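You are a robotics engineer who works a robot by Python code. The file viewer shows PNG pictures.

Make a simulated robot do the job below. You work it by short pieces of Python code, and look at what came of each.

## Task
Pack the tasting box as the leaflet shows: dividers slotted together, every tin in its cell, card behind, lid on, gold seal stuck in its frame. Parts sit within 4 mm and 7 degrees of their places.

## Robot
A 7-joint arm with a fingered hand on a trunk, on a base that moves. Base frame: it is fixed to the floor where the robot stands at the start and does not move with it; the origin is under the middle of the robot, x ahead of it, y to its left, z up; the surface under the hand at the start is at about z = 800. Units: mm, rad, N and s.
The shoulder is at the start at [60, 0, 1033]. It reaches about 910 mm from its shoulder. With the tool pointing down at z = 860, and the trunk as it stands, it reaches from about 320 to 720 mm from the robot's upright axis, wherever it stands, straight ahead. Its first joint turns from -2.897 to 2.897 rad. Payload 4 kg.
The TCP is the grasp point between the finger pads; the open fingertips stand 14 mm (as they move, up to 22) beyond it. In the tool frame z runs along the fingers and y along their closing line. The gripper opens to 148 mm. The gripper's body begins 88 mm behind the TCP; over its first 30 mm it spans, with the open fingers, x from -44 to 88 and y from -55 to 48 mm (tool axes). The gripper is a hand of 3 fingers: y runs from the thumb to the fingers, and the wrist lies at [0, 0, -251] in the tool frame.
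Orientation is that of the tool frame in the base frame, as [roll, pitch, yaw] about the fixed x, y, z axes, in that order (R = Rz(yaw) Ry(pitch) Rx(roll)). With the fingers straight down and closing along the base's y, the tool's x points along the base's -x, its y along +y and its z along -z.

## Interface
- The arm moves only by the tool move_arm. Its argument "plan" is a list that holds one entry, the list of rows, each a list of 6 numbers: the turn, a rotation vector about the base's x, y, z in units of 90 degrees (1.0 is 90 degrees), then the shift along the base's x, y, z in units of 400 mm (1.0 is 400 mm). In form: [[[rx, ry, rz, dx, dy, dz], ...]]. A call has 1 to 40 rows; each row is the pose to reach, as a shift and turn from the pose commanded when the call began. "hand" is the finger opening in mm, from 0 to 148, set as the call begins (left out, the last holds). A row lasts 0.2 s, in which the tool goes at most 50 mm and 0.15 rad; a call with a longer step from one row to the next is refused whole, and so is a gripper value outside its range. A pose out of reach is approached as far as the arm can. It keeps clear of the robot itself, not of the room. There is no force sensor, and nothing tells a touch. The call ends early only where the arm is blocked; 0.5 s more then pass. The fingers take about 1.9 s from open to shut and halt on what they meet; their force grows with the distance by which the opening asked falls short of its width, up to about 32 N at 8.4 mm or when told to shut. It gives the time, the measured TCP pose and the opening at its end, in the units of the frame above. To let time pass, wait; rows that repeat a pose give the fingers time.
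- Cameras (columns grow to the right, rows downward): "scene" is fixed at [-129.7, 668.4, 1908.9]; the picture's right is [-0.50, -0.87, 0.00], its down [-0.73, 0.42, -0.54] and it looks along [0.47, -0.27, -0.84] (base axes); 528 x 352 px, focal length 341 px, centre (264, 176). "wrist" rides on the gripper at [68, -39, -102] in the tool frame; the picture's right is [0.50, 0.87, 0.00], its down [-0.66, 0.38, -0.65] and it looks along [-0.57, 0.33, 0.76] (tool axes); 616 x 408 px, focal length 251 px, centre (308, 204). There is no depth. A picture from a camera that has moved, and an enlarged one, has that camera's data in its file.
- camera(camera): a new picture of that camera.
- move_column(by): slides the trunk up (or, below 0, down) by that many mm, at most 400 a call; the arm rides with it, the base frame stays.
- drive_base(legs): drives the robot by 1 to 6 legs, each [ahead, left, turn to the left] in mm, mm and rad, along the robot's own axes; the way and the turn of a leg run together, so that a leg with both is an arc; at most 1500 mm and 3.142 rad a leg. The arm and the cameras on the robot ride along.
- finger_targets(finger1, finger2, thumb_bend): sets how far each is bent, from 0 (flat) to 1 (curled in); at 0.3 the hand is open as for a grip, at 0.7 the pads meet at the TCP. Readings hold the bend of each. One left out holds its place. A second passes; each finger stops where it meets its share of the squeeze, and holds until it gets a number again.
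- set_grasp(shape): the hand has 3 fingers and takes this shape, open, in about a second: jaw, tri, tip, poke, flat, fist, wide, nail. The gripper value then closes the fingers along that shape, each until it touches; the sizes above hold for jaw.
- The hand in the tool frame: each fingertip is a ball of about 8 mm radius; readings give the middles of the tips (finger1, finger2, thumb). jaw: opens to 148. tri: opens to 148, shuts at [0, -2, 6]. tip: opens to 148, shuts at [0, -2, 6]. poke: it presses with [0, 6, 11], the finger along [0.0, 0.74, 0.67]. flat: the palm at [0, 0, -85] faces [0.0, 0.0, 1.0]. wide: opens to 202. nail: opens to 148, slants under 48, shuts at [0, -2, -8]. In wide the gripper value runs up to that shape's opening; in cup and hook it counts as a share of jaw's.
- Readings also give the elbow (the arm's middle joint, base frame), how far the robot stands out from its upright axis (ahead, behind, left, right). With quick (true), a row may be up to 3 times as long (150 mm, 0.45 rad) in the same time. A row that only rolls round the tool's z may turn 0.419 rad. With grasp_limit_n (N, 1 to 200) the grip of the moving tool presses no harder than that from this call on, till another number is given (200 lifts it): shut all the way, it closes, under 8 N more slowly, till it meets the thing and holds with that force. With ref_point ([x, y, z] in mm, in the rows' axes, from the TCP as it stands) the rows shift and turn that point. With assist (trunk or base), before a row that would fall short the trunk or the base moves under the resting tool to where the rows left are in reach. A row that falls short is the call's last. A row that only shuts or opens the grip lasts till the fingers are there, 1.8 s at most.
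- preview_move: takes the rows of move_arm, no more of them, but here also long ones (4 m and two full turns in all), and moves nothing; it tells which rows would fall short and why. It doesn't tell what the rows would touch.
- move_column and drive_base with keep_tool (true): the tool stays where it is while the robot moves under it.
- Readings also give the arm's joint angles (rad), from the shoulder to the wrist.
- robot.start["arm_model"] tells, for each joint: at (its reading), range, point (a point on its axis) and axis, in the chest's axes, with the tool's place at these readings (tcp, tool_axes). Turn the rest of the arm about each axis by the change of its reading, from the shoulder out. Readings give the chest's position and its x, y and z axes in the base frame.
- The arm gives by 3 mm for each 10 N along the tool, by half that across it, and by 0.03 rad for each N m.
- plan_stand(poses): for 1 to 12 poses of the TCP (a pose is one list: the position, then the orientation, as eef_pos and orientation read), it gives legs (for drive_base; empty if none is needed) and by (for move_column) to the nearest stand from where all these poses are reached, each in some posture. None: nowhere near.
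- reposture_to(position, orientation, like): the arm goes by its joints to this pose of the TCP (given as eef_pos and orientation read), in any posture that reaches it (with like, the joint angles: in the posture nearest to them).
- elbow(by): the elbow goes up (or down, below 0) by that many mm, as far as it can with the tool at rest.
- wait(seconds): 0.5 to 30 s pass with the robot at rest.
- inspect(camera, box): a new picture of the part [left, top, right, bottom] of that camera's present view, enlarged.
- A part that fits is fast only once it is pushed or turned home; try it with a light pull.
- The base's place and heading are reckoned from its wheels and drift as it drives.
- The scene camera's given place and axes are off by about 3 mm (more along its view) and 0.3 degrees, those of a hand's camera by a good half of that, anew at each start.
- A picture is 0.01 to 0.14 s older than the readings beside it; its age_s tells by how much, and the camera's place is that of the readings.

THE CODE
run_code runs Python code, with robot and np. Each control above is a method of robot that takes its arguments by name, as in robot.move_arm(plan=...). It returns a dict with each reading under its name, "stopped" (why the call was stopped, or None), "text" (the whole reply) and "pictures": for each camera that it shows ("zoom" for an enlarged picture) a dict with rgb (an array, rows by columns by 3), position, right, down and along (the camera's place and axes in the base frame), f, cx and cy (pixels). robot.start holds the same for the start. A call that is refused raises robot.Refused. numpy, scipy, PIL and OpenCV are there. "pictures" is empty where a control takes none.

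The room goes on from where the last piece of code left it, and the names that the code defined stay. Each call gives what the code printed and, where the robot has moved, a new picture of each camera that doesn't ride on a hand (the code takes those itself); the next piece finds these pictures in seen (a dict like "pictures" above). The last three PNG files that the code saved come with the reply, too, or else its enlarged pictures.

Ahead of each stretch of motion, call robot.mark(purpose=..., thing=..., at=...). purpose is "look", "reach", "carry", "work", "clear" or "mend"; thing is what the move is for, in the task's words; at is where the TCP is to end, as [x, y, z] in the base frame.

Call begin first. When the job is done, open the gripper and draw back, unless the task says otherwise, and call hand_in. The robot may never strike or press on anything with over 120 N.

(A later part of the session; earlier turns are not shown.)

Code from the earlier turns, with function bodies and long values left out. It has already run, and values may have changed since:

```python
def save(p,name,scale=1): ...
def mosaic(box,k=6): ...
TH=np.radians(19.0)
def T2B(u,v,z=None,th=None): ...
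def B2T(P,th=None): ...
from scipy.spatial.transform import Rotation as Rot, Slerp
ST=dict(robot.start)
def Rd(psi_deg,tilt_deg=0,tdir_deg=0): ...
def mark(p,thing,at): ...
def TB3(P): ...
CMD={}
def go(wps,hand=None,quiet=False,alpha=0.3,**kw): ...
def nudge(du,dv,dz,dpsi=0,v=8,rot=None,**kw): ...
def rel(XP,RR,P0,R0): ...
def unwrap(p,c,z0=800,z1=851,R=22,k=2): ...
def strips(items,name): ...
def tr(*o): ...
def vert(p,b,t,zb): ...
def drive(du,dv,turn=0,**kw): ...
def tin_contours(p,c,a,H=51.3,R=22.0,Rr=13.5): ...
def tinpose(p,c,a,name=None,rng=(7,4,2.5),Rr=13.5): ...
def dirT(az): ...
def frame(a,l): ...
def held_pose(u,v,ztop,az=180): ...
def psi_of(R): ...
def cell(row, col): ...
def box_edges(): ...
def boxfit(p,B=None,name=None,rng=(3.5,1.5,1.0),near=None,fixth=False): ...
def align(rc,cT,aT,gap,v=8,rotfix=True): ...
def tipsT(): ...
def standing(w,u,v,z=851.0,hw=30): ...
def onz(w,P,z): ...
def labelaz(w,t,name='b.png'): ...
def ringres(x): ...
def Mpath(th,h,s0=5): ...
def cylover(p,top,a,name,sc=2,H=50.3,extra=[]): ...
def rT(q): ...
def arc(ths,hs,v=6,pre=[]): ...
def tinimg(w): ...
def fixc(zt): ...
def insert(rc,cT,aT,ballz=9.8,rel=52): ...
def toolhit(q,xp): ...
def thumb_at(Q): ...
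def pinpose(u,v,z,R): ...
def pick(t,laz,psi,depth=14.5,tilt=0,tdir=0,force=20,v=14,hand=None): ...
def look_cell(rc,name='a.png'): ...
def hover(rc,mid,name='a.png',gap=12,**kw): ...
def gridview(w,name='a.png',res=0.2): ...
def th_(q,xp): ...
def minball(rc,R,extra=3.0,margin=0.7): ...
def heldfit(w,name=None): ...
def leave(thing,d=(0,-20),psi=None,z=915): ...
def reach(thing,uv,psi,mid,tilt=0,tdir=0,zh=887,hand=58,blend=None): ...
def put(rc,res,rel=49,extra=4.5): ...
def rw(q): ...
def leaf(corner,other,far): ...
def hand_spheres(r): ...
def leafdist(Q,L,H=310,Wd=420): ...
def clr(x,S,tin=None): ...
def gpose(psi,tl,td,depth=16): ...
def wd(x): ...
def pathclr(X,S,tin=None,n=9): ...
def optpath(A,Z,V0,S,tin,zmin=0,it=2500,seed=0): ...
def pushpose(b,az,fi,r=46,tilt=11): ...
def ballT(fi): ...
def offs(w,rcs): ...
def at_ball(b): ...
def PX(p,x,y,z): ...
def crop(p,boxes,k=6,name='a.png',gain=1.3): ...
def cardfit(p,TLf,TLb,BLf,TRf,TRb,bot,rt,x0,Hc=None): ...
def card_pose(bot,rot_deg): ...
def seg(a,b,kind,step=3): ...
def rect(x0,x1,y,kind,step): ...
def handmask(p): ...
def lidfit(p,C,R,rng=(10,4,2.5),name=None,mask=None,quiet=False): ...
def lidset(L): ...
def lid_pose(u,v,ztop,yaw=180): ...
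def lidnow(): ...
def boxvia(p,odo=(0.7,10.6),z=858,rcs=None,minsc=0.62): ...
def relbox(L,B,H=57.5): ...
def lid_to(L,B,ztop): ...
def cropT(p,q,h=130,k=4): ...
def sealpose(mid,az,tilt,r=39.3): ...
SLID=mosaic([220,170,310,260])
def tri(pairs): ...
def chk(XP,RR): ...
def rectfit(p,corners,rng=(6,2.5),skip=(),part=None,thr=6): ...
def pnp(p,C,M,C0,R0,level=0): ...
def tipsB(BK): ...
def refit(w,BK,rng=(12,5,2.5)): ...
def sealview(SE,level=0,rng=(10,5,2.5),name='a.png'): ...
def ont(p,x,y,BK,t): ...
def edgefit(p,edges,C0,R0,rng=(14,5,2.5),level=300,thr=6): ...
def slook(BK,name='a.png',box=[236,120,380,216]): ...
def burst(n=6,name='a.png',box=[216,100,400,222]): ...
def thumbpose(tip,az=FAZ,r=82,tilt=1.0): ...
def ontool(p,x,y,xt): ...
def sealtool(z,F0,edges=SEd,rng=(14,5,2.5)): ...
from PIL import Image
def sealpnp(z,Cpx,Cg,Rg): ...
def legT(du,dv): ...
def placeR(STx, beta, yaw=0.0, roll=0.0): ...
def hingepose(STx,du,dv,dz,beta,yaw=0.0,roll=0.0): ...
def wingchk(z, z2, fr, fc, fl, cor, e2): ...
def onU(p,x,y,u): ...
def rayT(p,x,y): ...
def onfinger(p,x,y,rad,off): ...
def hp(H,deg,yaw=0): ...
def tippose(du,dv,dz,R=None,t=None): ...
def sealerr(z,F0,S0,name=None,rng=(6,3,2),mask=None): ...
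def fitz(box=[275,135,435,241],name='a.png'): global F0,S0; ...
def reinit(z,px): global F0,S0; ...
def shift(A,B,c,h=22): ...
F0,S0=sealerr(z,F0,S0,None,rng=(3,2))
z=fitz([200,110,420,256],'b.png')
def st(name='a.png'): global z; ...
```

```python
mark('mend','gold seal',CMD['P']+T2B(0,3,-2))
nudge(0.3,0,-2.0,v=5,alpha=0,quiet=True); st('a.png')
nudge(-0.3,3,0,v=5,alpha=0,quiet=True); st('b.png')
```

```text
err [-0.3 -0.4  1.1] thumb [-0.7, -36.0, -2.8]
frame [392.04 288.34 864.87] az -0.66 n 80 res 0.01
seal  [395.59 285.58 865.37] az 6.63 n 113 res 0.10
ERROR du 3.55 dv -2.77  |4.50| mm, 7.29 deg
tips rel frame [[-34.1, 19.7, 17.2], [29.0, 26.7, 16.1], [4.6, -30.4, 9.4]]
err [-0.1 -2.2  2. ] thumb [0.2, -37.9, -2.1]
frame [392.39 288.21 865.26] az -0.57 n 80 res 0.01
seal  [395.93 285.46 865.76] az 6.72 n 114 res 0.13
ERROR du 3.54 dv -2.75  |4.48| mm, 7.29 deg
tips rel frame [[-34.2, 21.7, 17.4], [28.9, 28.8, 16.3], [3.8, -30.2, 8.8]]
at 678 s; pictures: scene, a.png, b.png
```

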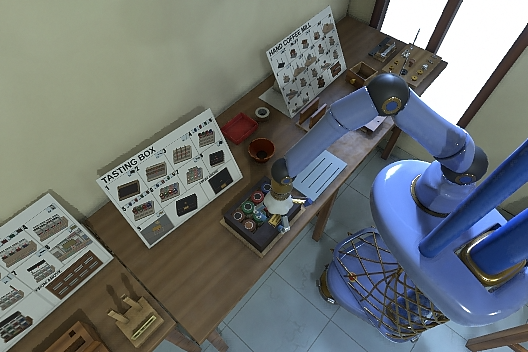

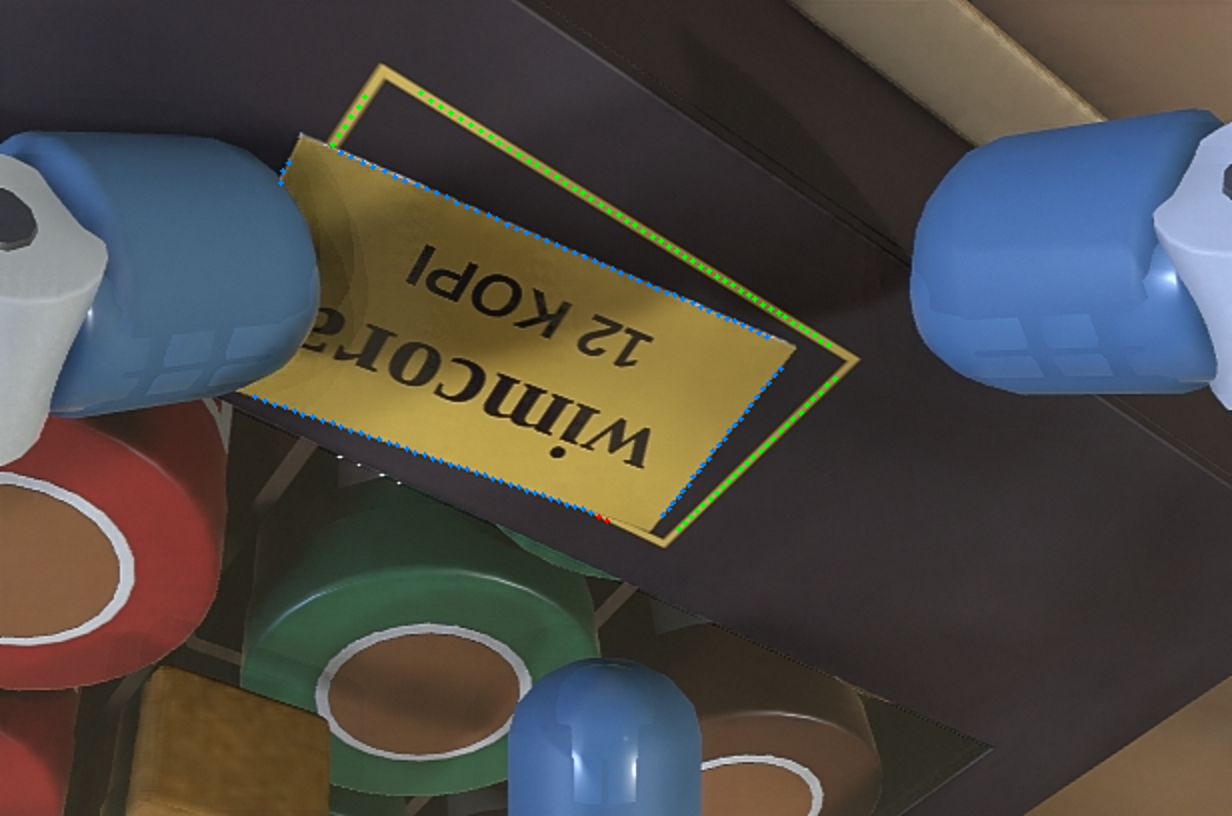

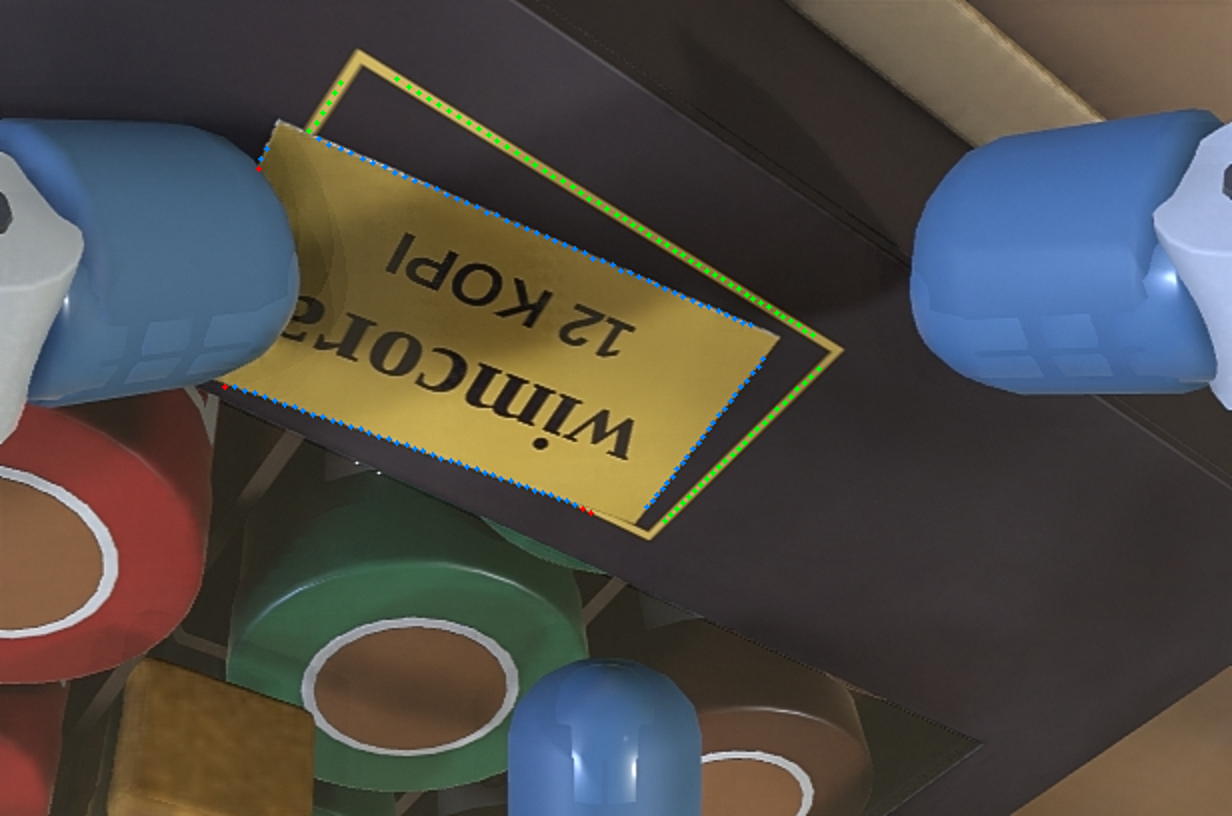

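```python
mark('mend','gold seal',CMD['P']+T2B(-0.3,3,3.5))
nudge(-0.3,3,0.5,v=5,alpha=0,quiet=True); st('a.png')
for k in range(4):
    nudge(0,0,0.8,v=3,alpha=0,quiet=True); st('b.png' if k<2 else 'c.png')
    if ST['fingertips'][2][1]>-37.2 and abs(B2T(CMD['err'])[1])<1: break
```

```text
err [-0.4 -2.6  1.6] thumb [-0.5, -39.6, -1.2]
frame [392.19 289.28 864.45] az -0.69 n 80 res 0.06
seal  [395.73 286.52 864.95] az 6.59 n 112 res 0.11
ERROR du 3.54 dv -2.77  |4.49| mm, 7.28 deg
tips rel frame [[-34.4, 23.4, 18.3], [28.7, 30.3, 17.3], [4.4, -30.1, 8.8]]
err [-0.5 -2.9  0.4] thumb [0.3, -39.0, -1.6]
frame [392.16 289.37 864.86] az -0.70 n 80 res 0.02
seal  [395.7  286.61 865.36] az 6.58 n 112 res 0.13
ERROR du 3.54 dv -2.76  |4.49| mm, 7.28 deg
tips rel frame [[-34.4, 23.1, 17.9], [28.7, 30.0, 16.8], [3.6, -30.0, 8.9]]
err [-0.6 -2.9 -0.4] thumb [0.3, -39.0, -1.6]
frame [392.14 289.38 865.07] az -0.70 n 80 res 0.10
seal  [395.68 286.63 865.57] az 6.61 n 112 res 0.12
ERROR du 3.54 dv -2.76  |4.49| mm, 7.31 deg
tips rel frame [[-34.4, 23.0, 17.9], [28.7, 30.0, 16.9], [3.6, -30.0, 8.8]]
err [-0.9 -3.  -0.3] thumb [0.7, -38.5, -0.9]
frame [391.94 289.73 865.4 ] az -0.60 n 80 res 0.03
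seal  [395.5  286.98 865.9 ] az 6.71 n 112 res 0.11
ERROR du 3.56 dv -2.75  |4.50| mm, 7.31 deg
tips rel frame [[-34.5, 22.4, 18.5], [28.6, 29.5, 17.4], [3.2, -30.0, 8.7]]
err [ 0.3  0.7 -0. ] thumb [-0.6, -31.9, -2.6]
frame [392.17 288.51 865.79] az -0.57 n 80 res 0.01
seal  [395.73 285.76 866.29] az 6.72 n 100 res 0.13
ERROR du 3.55 dv -2.75  |4.49| mm, 7.29 deg
tips rel frame [[-34.7, 26.3, 19.2], [28.4, 33.5, 18.1], [3.5, -19.6, 11.7]]
at 681 s; pictures: scene, a.png, b.png, c.png
```

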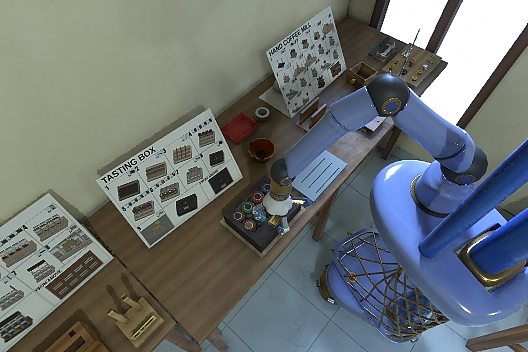

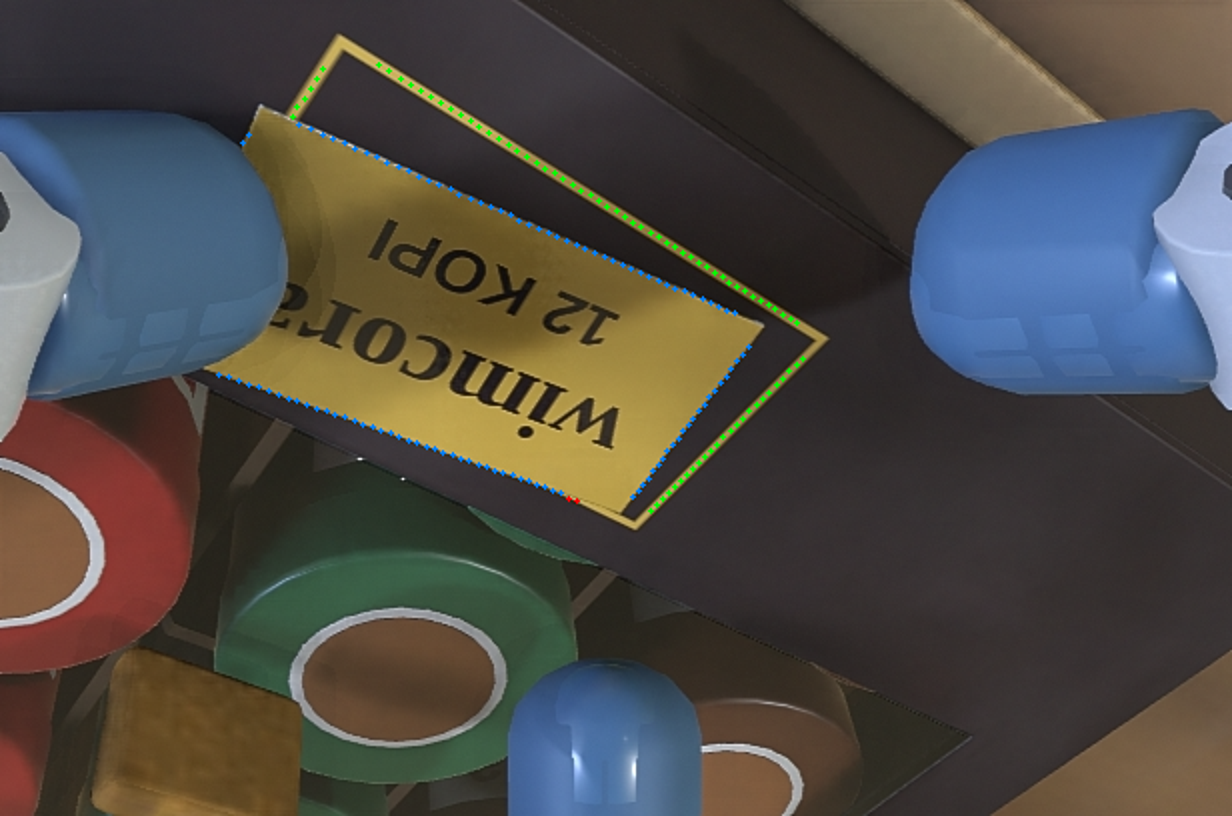

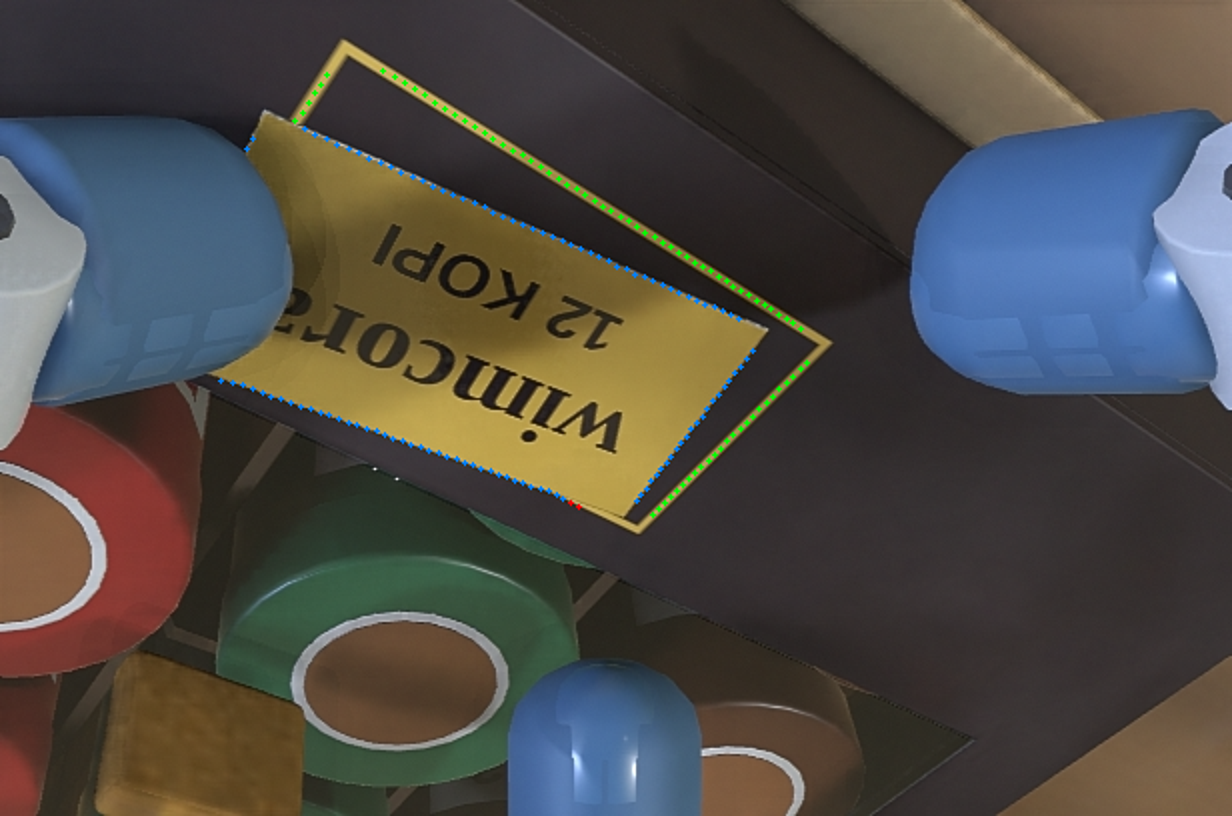

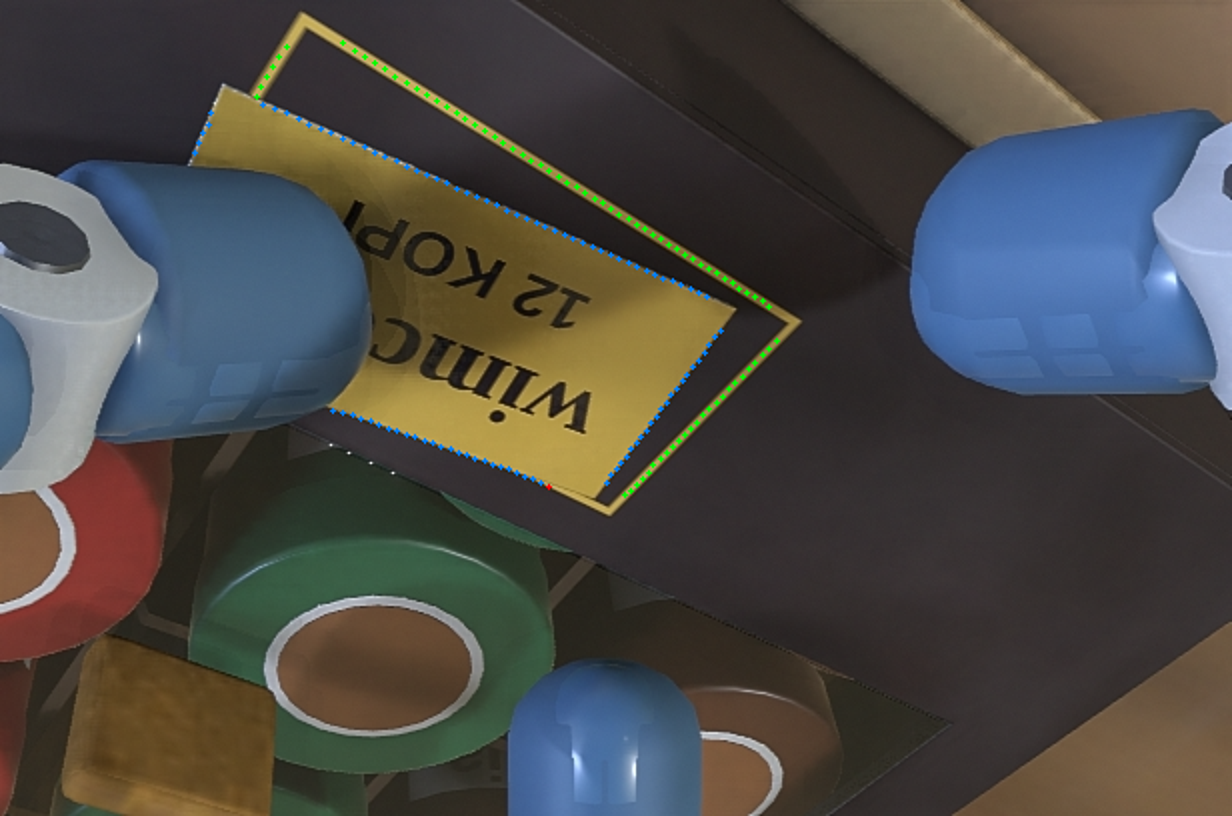

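```python
mark('mend','gold seal',CMD['P']+T2B(1.5,-9,0))
go([(CMD['P']+T2B(0.7,-4,2.5),CMD['R'],15),(CMD['P']+T2B(1.5,-9,1.0),CMD['R'],10)],hand=54,alpha=0,quiet=True); st('a.png')
```

```text
err [ 0.2 -1.3 -0.6] thumb [0.7, -33.9, -5.2]
frame [392.3  287.45 865.15] az -0.55 n 80 res 0.01
seal  [395.85 284.7  865.65] az 6.75 n 115 res 0.12
ERROR du 3.55 dv -2.76  |4.49| mm, 7.30 deg
tips rel frame [[-31.3, 16.3, 21.5], [28.2, 23.0, 20.9], [4.2, -31.3, 15.2]]
at 682 s; pictures: scene, a.png
```

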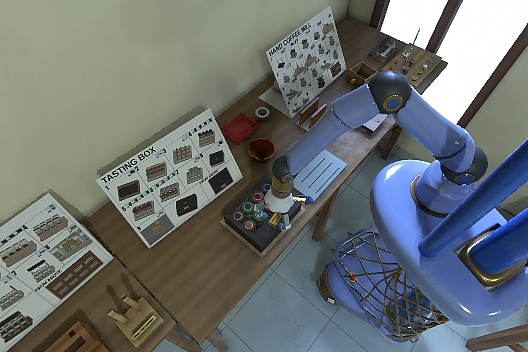

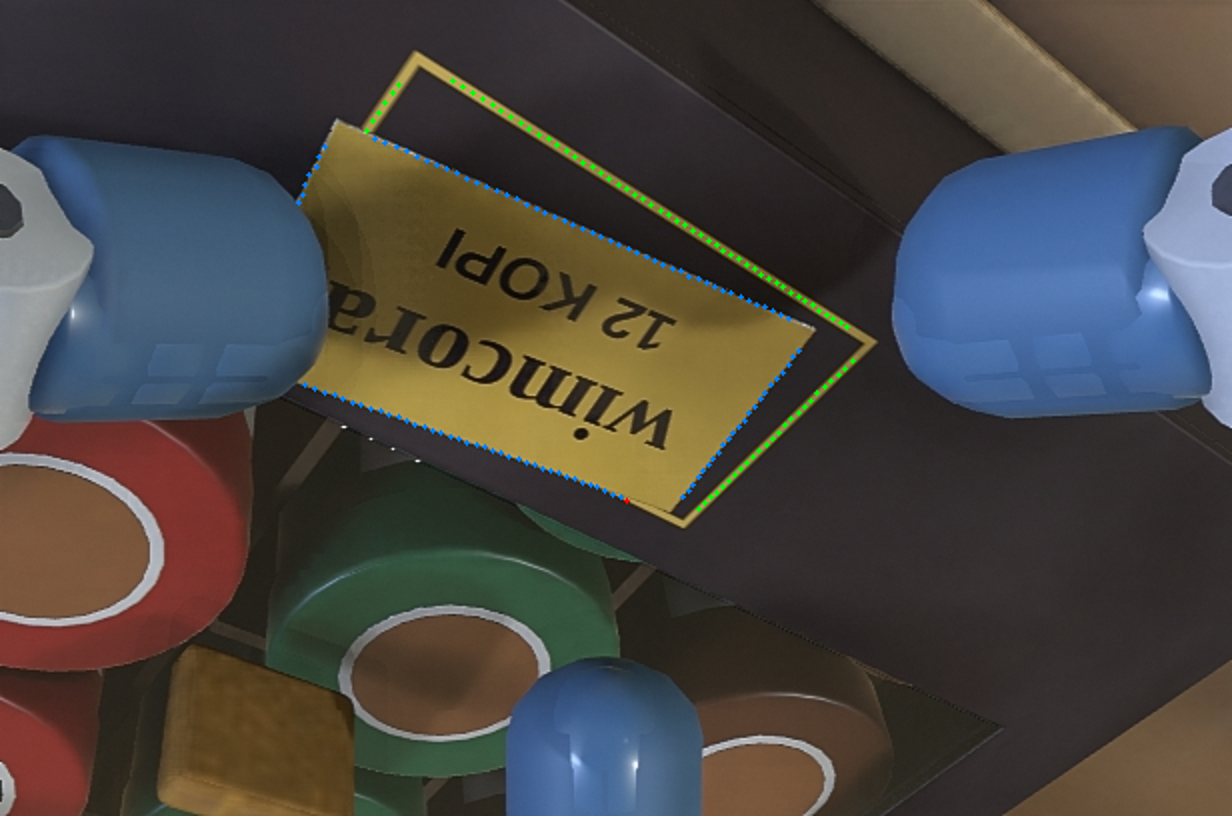

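```python
mark('mend','gold seal',CMD['P']+T2B(0,5,-13))
go([(CMD['P']+T2B(0.3,-1.5,-3),CMD['R'],10),(CMD['P']+T2B(0.3,-1.5,-8),CMD['R'],8)],alpha=0,quiet=True,grasp_limit_n=200); st('a.png')
import contextlib,io
with contextlib.redirect_stdout(io.StringIO()): nudge(-0.8,7,-4,v=6,alpha=0,quiet=True)
st('b.png')
```

```text
err [-0.  -1.1  0.2] thumb [-0.4, -34.2, -4.8]
frame [391.93 288.16 864.65] az -0.59 n 80 res 0.03
seal  [395.47 285.38 865.15] az 6.71 n 119 res 0.12
ERROR du 3.54 dv -2.78  |4.51| mm, 7.30 deg
tips rel frame [[-30.8, 14.2, 14.5], [28.7, 20.9, 13.9], [5.8, -33.6, 7.9]]
err [ 0.2 -4.5  4.1] thumb [-0.2, -36.0, -4.7]
frame [392.1  289.22 863.3 ] az -0.61 n 80 res 0.05
seal  [395.65 286.46 863.8 ] az 6.72 n 116 res 0.11
ERROR du 3.55 dv -2.76  |4.49| mm, 7.33 deg
tips rel frame [[-30.8, 18.1, 14.4], [28.7, 24.6, 13.8], [5.6, -31.6, 8.1]]
at 683 s; pictures: scene, a.png, b.png
```

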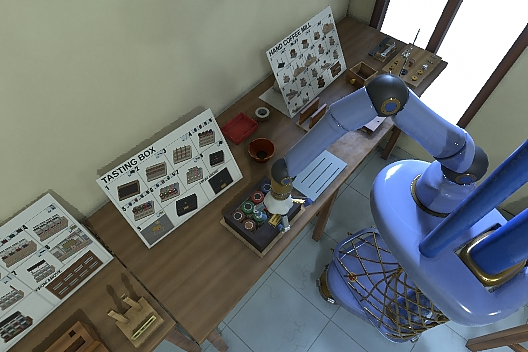

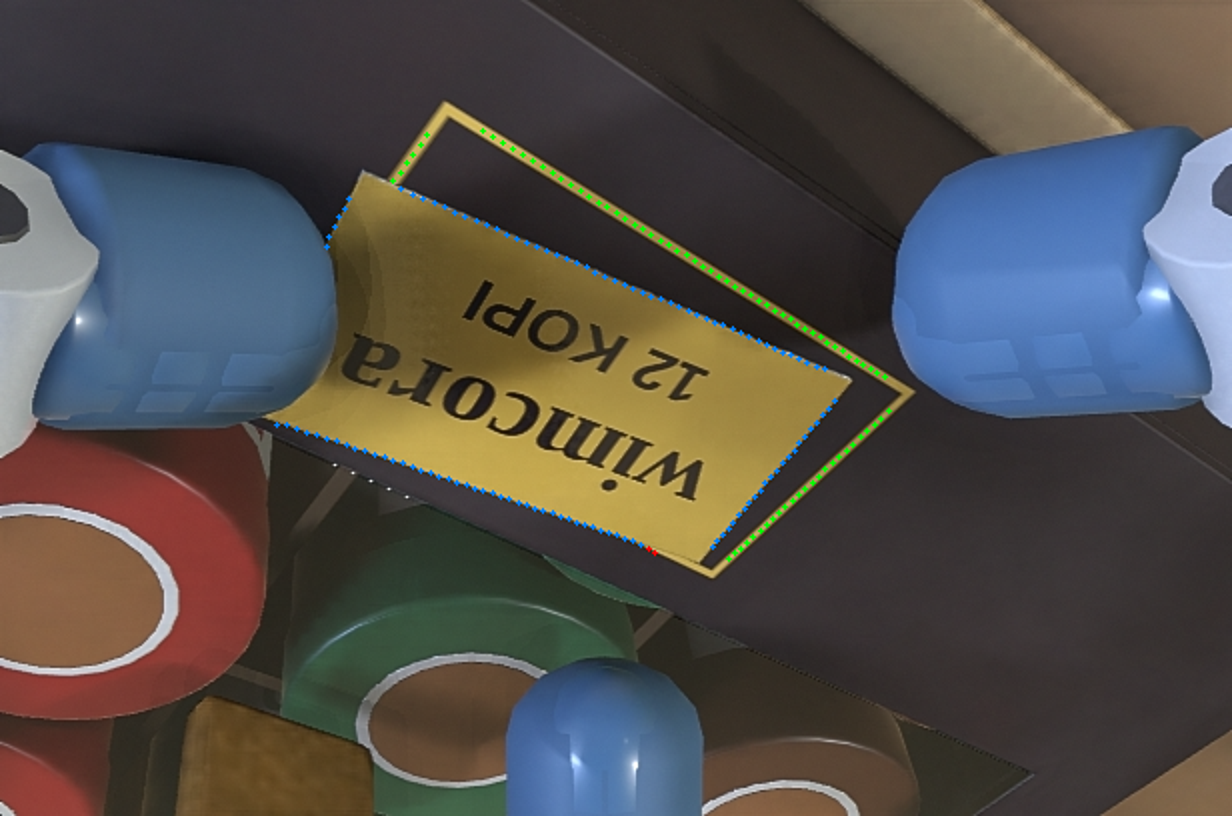

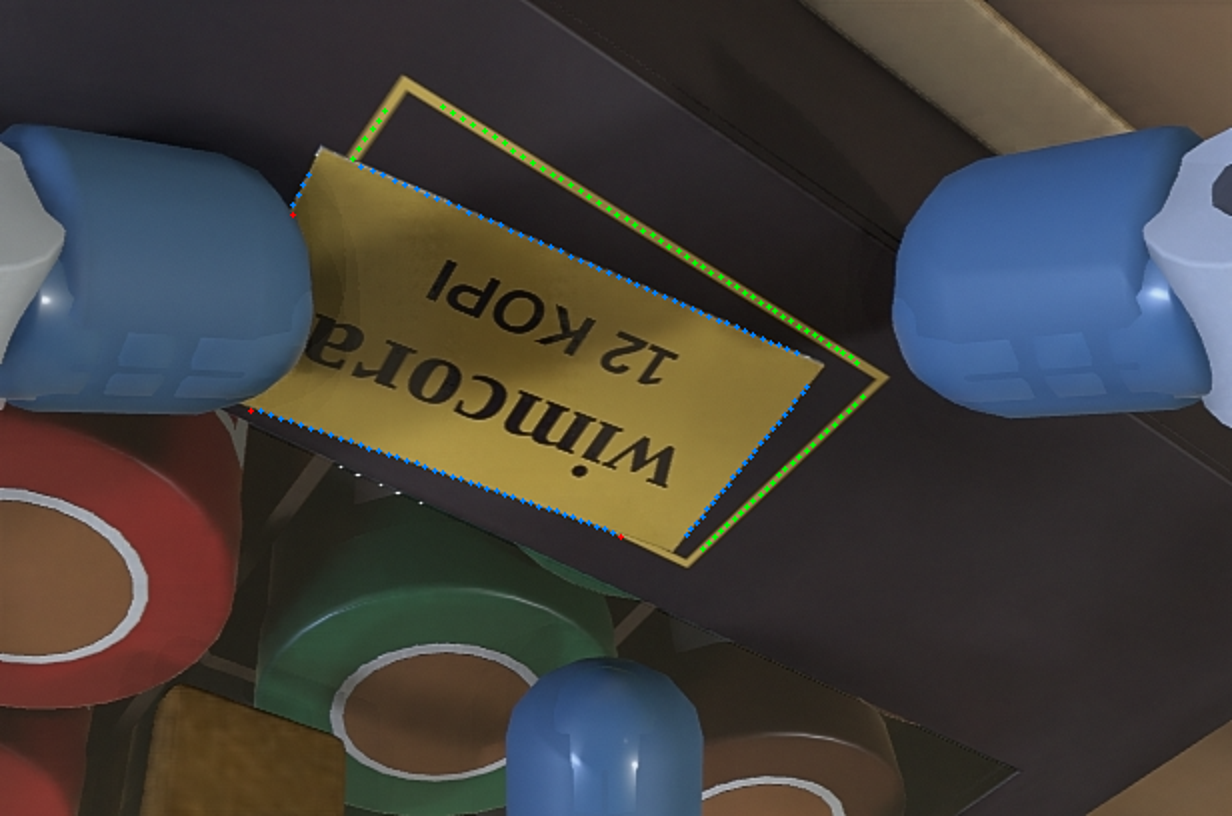

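```python
mark('mend','gold seal',CMD['P']+T2B(-0.6,5,-4))
with contextlib.redirect_stdout(io.StringIO()): nudge(-0.6,5,-4,v=6,alpha=0,quiet=True)
st('a.png'); print(ST['stopped'])
```

```text
err [-0.1 -6.5  9.1] thumb [-0.6, -38.1, -4.4]
frame [391.94 290.87 862.51] az -0.58 n 80 res 0.09
seal  [395.5  288.11 863.01] az 6.71 n 115 res 0.13
ERROR du 3.55 dv -2.76  |4.50| mm, 7.29 deg
tips rel frame [[-31.0, 20.2, 14.4], [28.5, 26.7, 13.9], [6.1, -31.6, 8.3]]
None
at 684 s; pictures: scene, a.png
```

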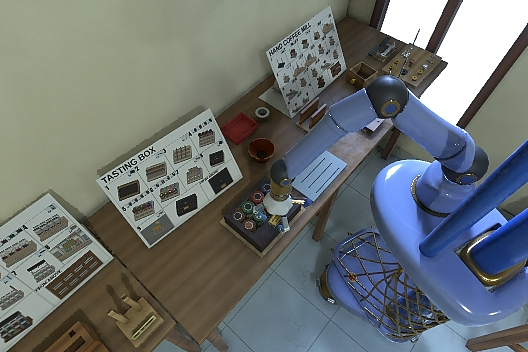

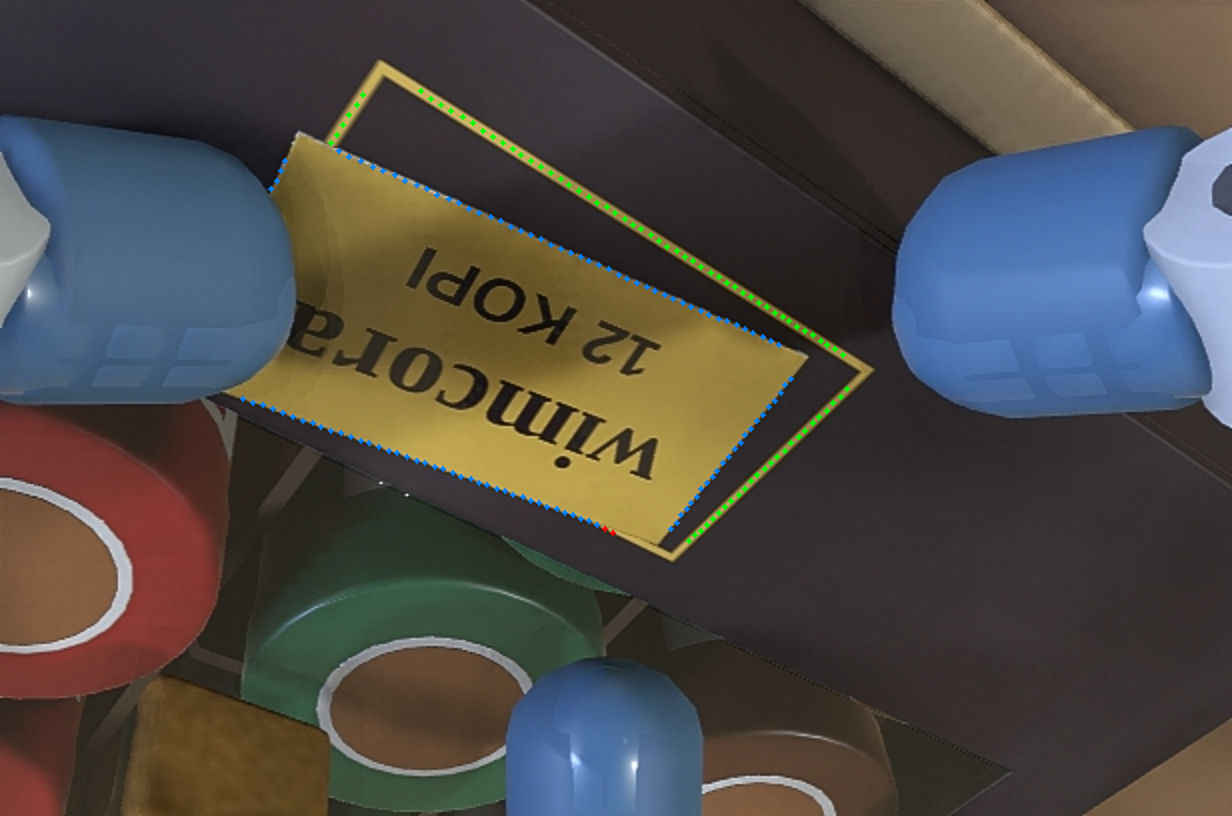

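```python
tt=np.array([0.,-34.,-5.]); Rs=CMD['R']
def sp(v,h): return tippose(3.55-(v+2.77)*np.tan(np.radians(7.3)),v,h,R=Rs,t=tt)[0]
mark('clear','gold seal',CMD['P']+T2B(1.4,-12,16))
with contextlib.redirect_stdout(io.StringIO()):
    go([(CMD['P']+T2B(1.4,-11.5,8.5),Rs,15),(CMD['P']+T2B(1.4,-11.5,16),Rs,25)],alpha=0,quiet=True)
st('a.png')
print(B2T(CMD['P']),B2T(sp(-32,15)))
```

```text
err [ 1.3  0.5 -0.4] thumb [-0.1, -30.9, -2.8]
frame [392.29 287.52 865.42] az -0.55 n 80 res 0.02
seal  [395.33 289.08 865.92] az 6.69 n 87 res 0.11
ERROR du 3.04 dv 1.55  |3.42| mm, 7.24 deg
tips rel frame [[-30.7, 16.6, 21.2], [28.8, 23.4, 20.8], [5.3, -27.6, 13.2]]
[394.72359379 291.48467102 878.08000711] [397.23054086 291.48728963 877.82915751]
at 685 s; pictures: scene, a.png
```

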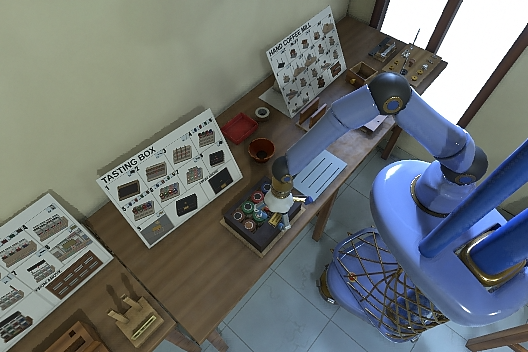

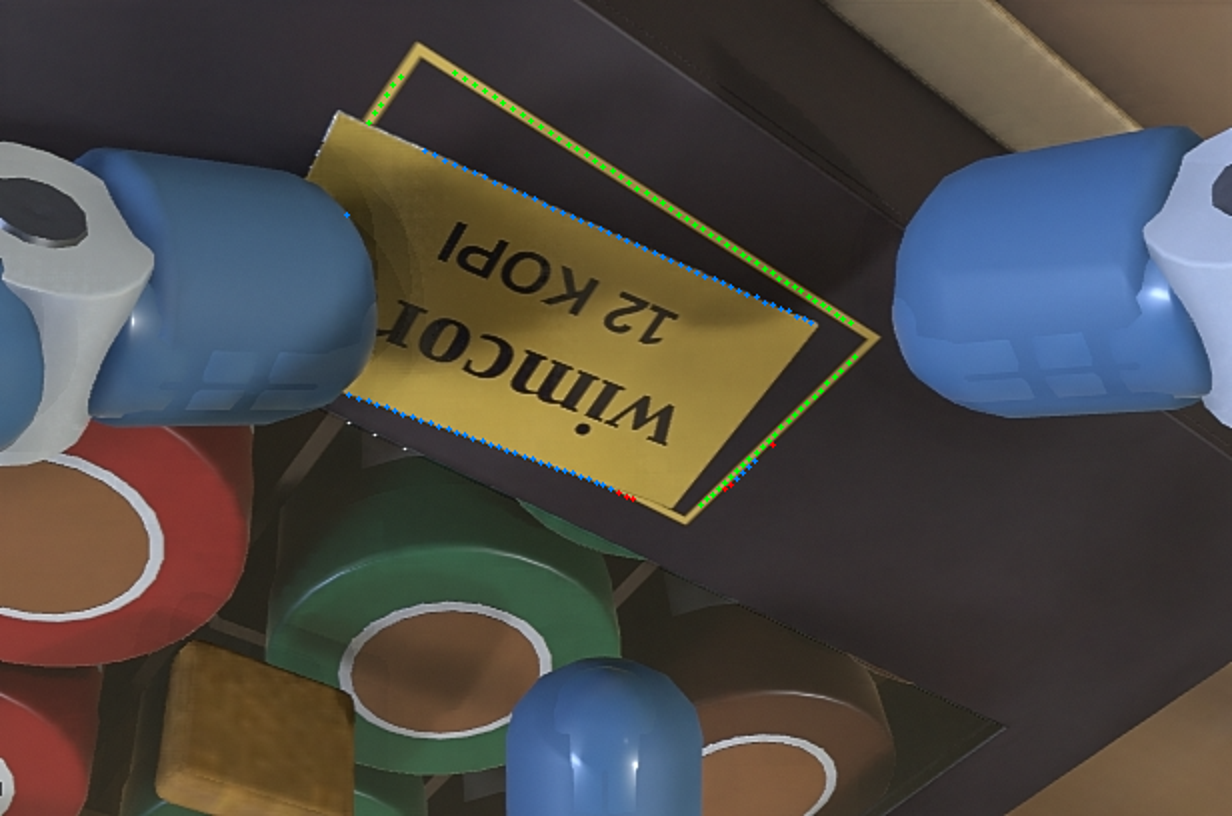

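```python
S0=F0+np.array([3.55,-2.77,0,np.radians(7.28)])
mark('work','gold seal',sp(-23,4.5))
with contextlib.redirect_stdout(io.StringIO()):
    go([(sp(6,17),Rs,60),(sp(13,13),Rs,25),(sp(13,4.0),Rs,10)],alpha=0,quiet=True)
st('a.png')
S0=F0+np.array([3.55,-2.77,0,np.radians(7.28)])
```

```text
err [ 0.9 -0.2  2.7] thumb [0.2, -33.8, -6.6]
frame [392.74 288.47 863.03] az -0.47 n 52 res 0.08
seal  [396.32 285.67 863.53] az 6.84 n 40 res 0.13
ERROR du 3.58 dv -2.80  |4.54| mm, 7.31 deg
tips rel frame [[-34.5, 60.2, 14.6], [25.1, 67.0, 13.9], [1.6, 12.5, 10.0]]
at 686 s; pictures: scene, a.png
```

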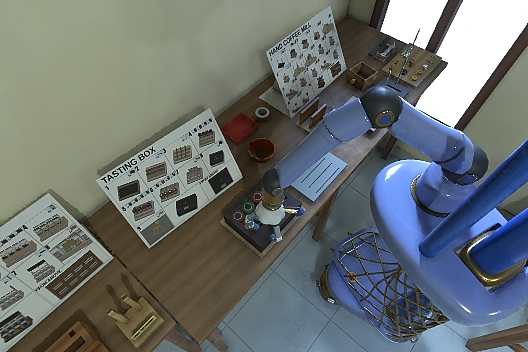

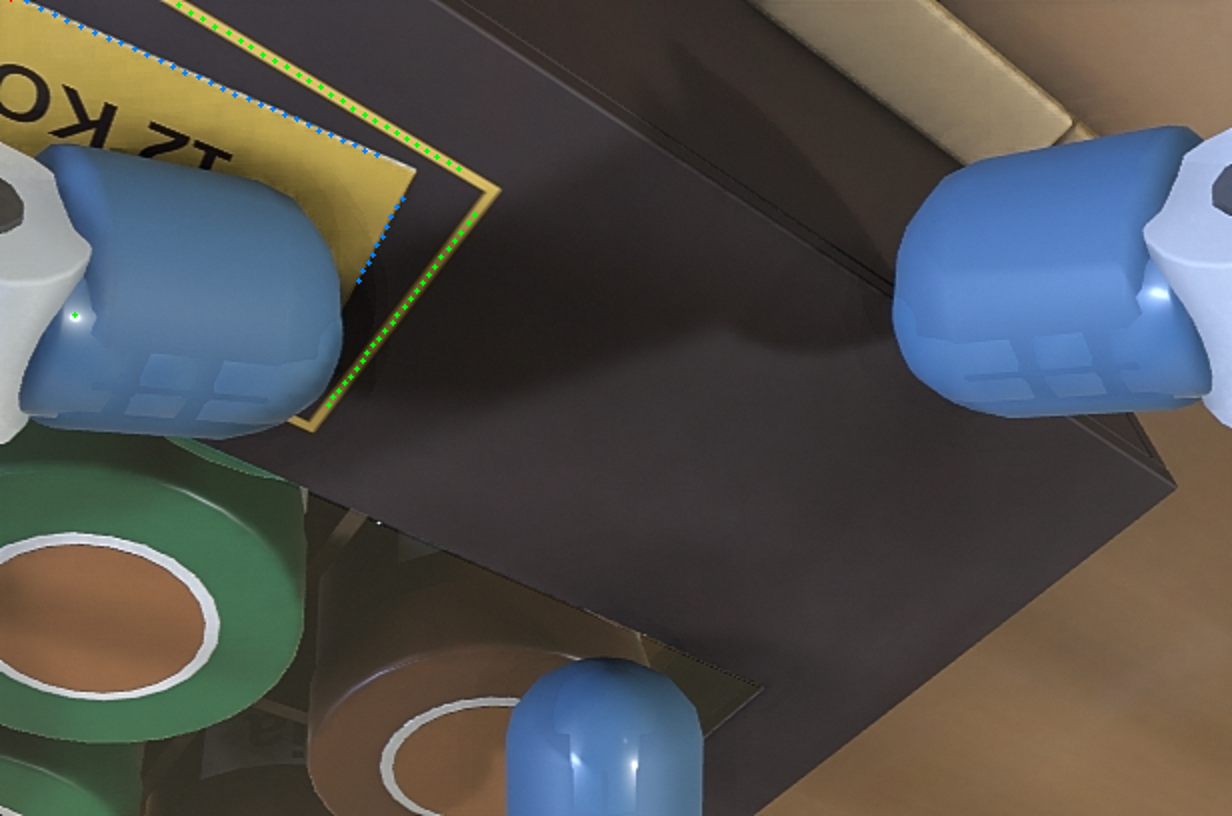

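```python
mark('work','gold seal',sp(-24,4.0))
with contextlib.redirect_stdout(io.StringIO()):
    go([(sp(-4,3.6),Rs,20)],alpha=0,quiet=True)
print('err',B2T(CMD['err']).round(1),'thumb',ST['fingertips'][2])
if np.linalg.norm(CMD['err'][:2])<4:
    with contextlib.redirect_stdout(io.StringIO()):
        go([(sp(-24,3.8),Rs,20)],alpha=0,quiet=True)
st('a.png')
S0=F0+np.array([3.55,-2.77,0,np.radians(7.28)])
```

```text
err [1.7 3.4 3.8] thumb [0.3, -31.6, -6.4]
err [1.7 2.3 2.1] thumb [0.1, -35.0, -7.2]
frame [392.38 287.62 864.29] az -0.62 n 80 res 0.01
seal  [395.92 284.87 864.79] az 6.66 n 104 res 0.11
ERROR du 3.54 dv -2.75  |4.48| mm, 7.28 deg
tips rel frame [[-29.5, 25.9, 12.6], [30.1, 32.5, 12.2], [6.8, -23.1, 8.4]]
at 688 s; pictures: scene, a.png
```

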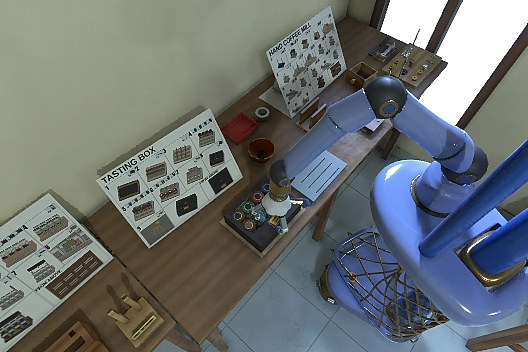

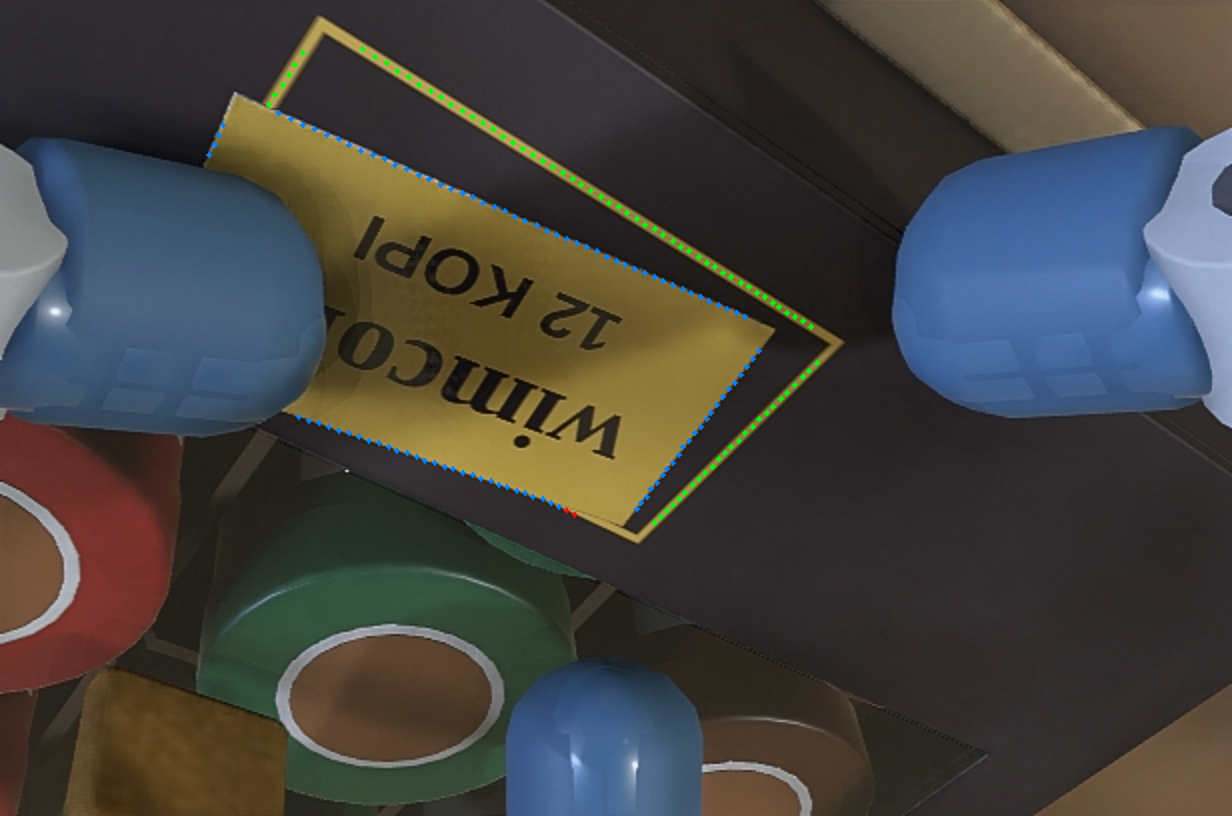

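```python
Pe=T2B(385,200,1010); Re=Rd(97,0,0)
mark('clear','gold seal',Pe)
go([(CMD['P']+T2B(0,0,12),Rs,30),(CMD['P']+T2B(0,-4,55),Rs,120)],alpha=0,quiet=True,vend=100)
go([(T2B(392,275,975),Rd(97,4,97),160),(Pe,Re,160)],hand=148,alpha=0)
w=robot.camera(camera='wrist')['pictures']['wrist']; save(w,'b.png',2)
SN=mosaic([220,170,310,260]); Image.fromarray(SN['rgb']).resize((1080,1080),Image.LANCZOS).save('a.png')
```

```text
t 691.0 T [ 383.7  200.8 1010.1] err [-1.9  1.2  0.1] psi 97.05 zaxisT [-0.001  0.003 -1.   ] open 146.8 q [-0.733, 0.415, 0.321, 1.883, -0.162, 0.869, -0.913] stop None
at 691 s; pictures: scene, b.png, a.png
```

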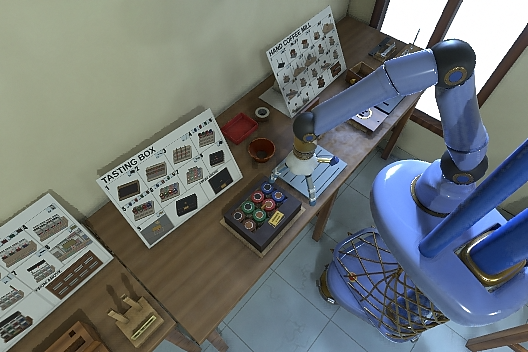

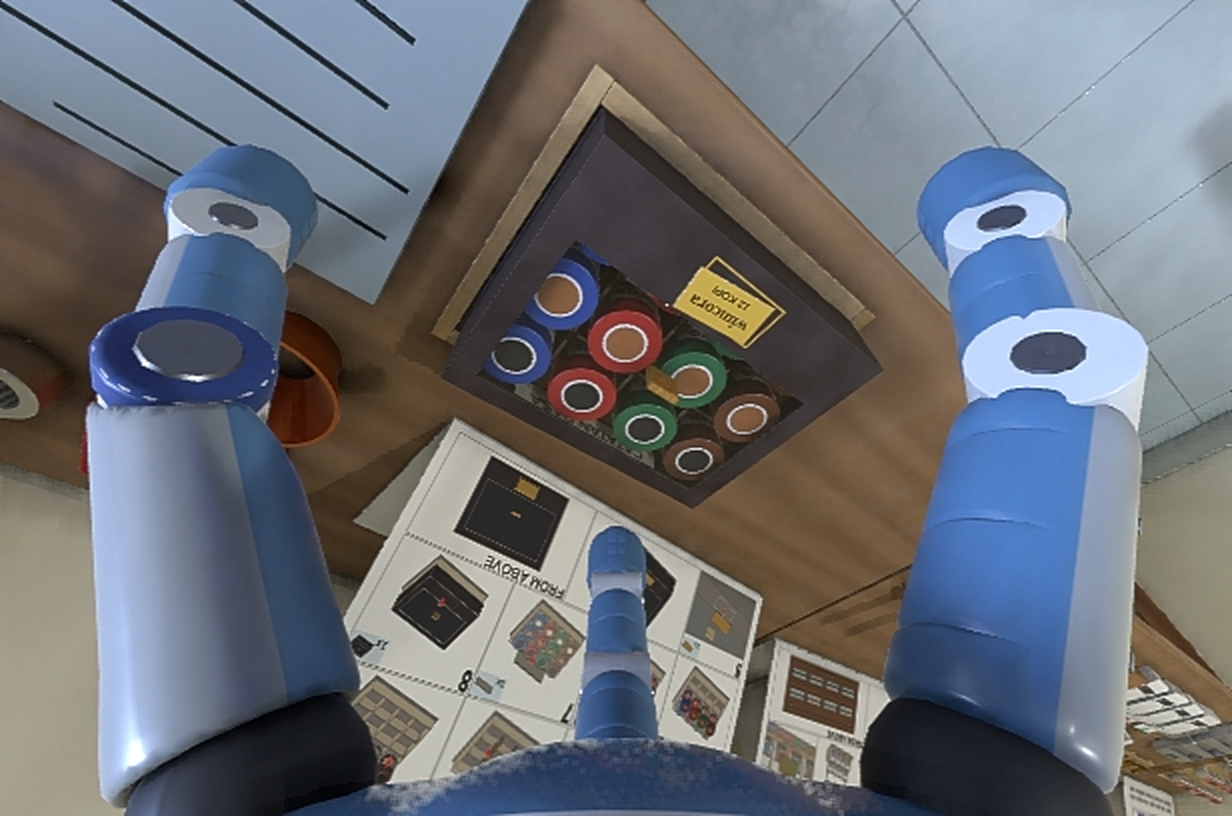

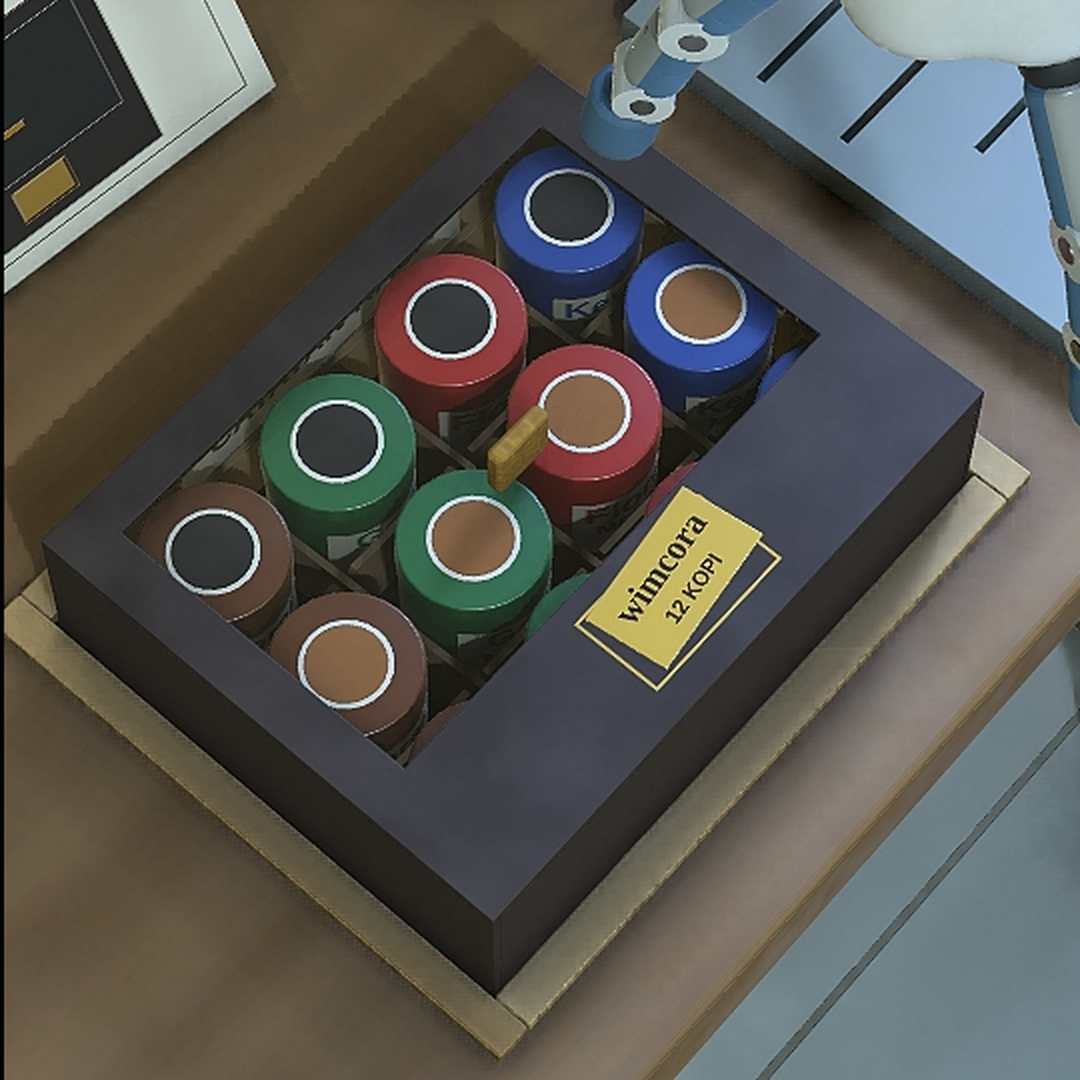

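```python
C,Rl=lidfit(SN,TB3([449.4,273.2,864]),Rot.from_rotvec([0,0,TH+np.pi]),rng=(7,3,2),name='a.png')
C0,Rl0=lidfit(SLID,TB3([451.2,272.8,864]),Rot.from_rotvec([0,0,TH+np.pi]),rng=(7,3,2))
for px in [(107,273),(166,219),(224,158),(282,101),(172,330),(236,268),(292,205),(350,151)]:
    try: print(px,shift(SLID,SN,px))
    except Exception as e: print(px,e)
L=mosaic([90,100,250,255]); Image.fromarray(L['rgb']).save('b.png')
```

```text
lid top [449.21 274.37 864.53] normal(deg u,v) [ 0.06 -0.28] yaw 179.98 n 317 inl 301 res 0.18
lid top [451.2  272.81 864.57] normal(deg u,v) [ 0.13 -0.3 ] yaw 179.88 n 334 inl 334 res 0.19
(107, 273) (array([-0.9,  0.2]), 0.93)
(166, 219) (array([-1.2,  0.1]), 0.96)
(224, 158) (array([-1.5,  0.1]), 0.97)
(282, 101) (array([-1.8,  0.1]), 0.98)
(172, 330) (array([-1. ,  0.4]), 0.89)
(236, 268) (array([-1.3,  0.4]), 0.97)
(292, 205) (array([-1.5,  0.5]), 0.96)
(350, 151) (array([-1.8,  0.4]), 0.96)
at 691 s; pictures: a.png, b.png
```

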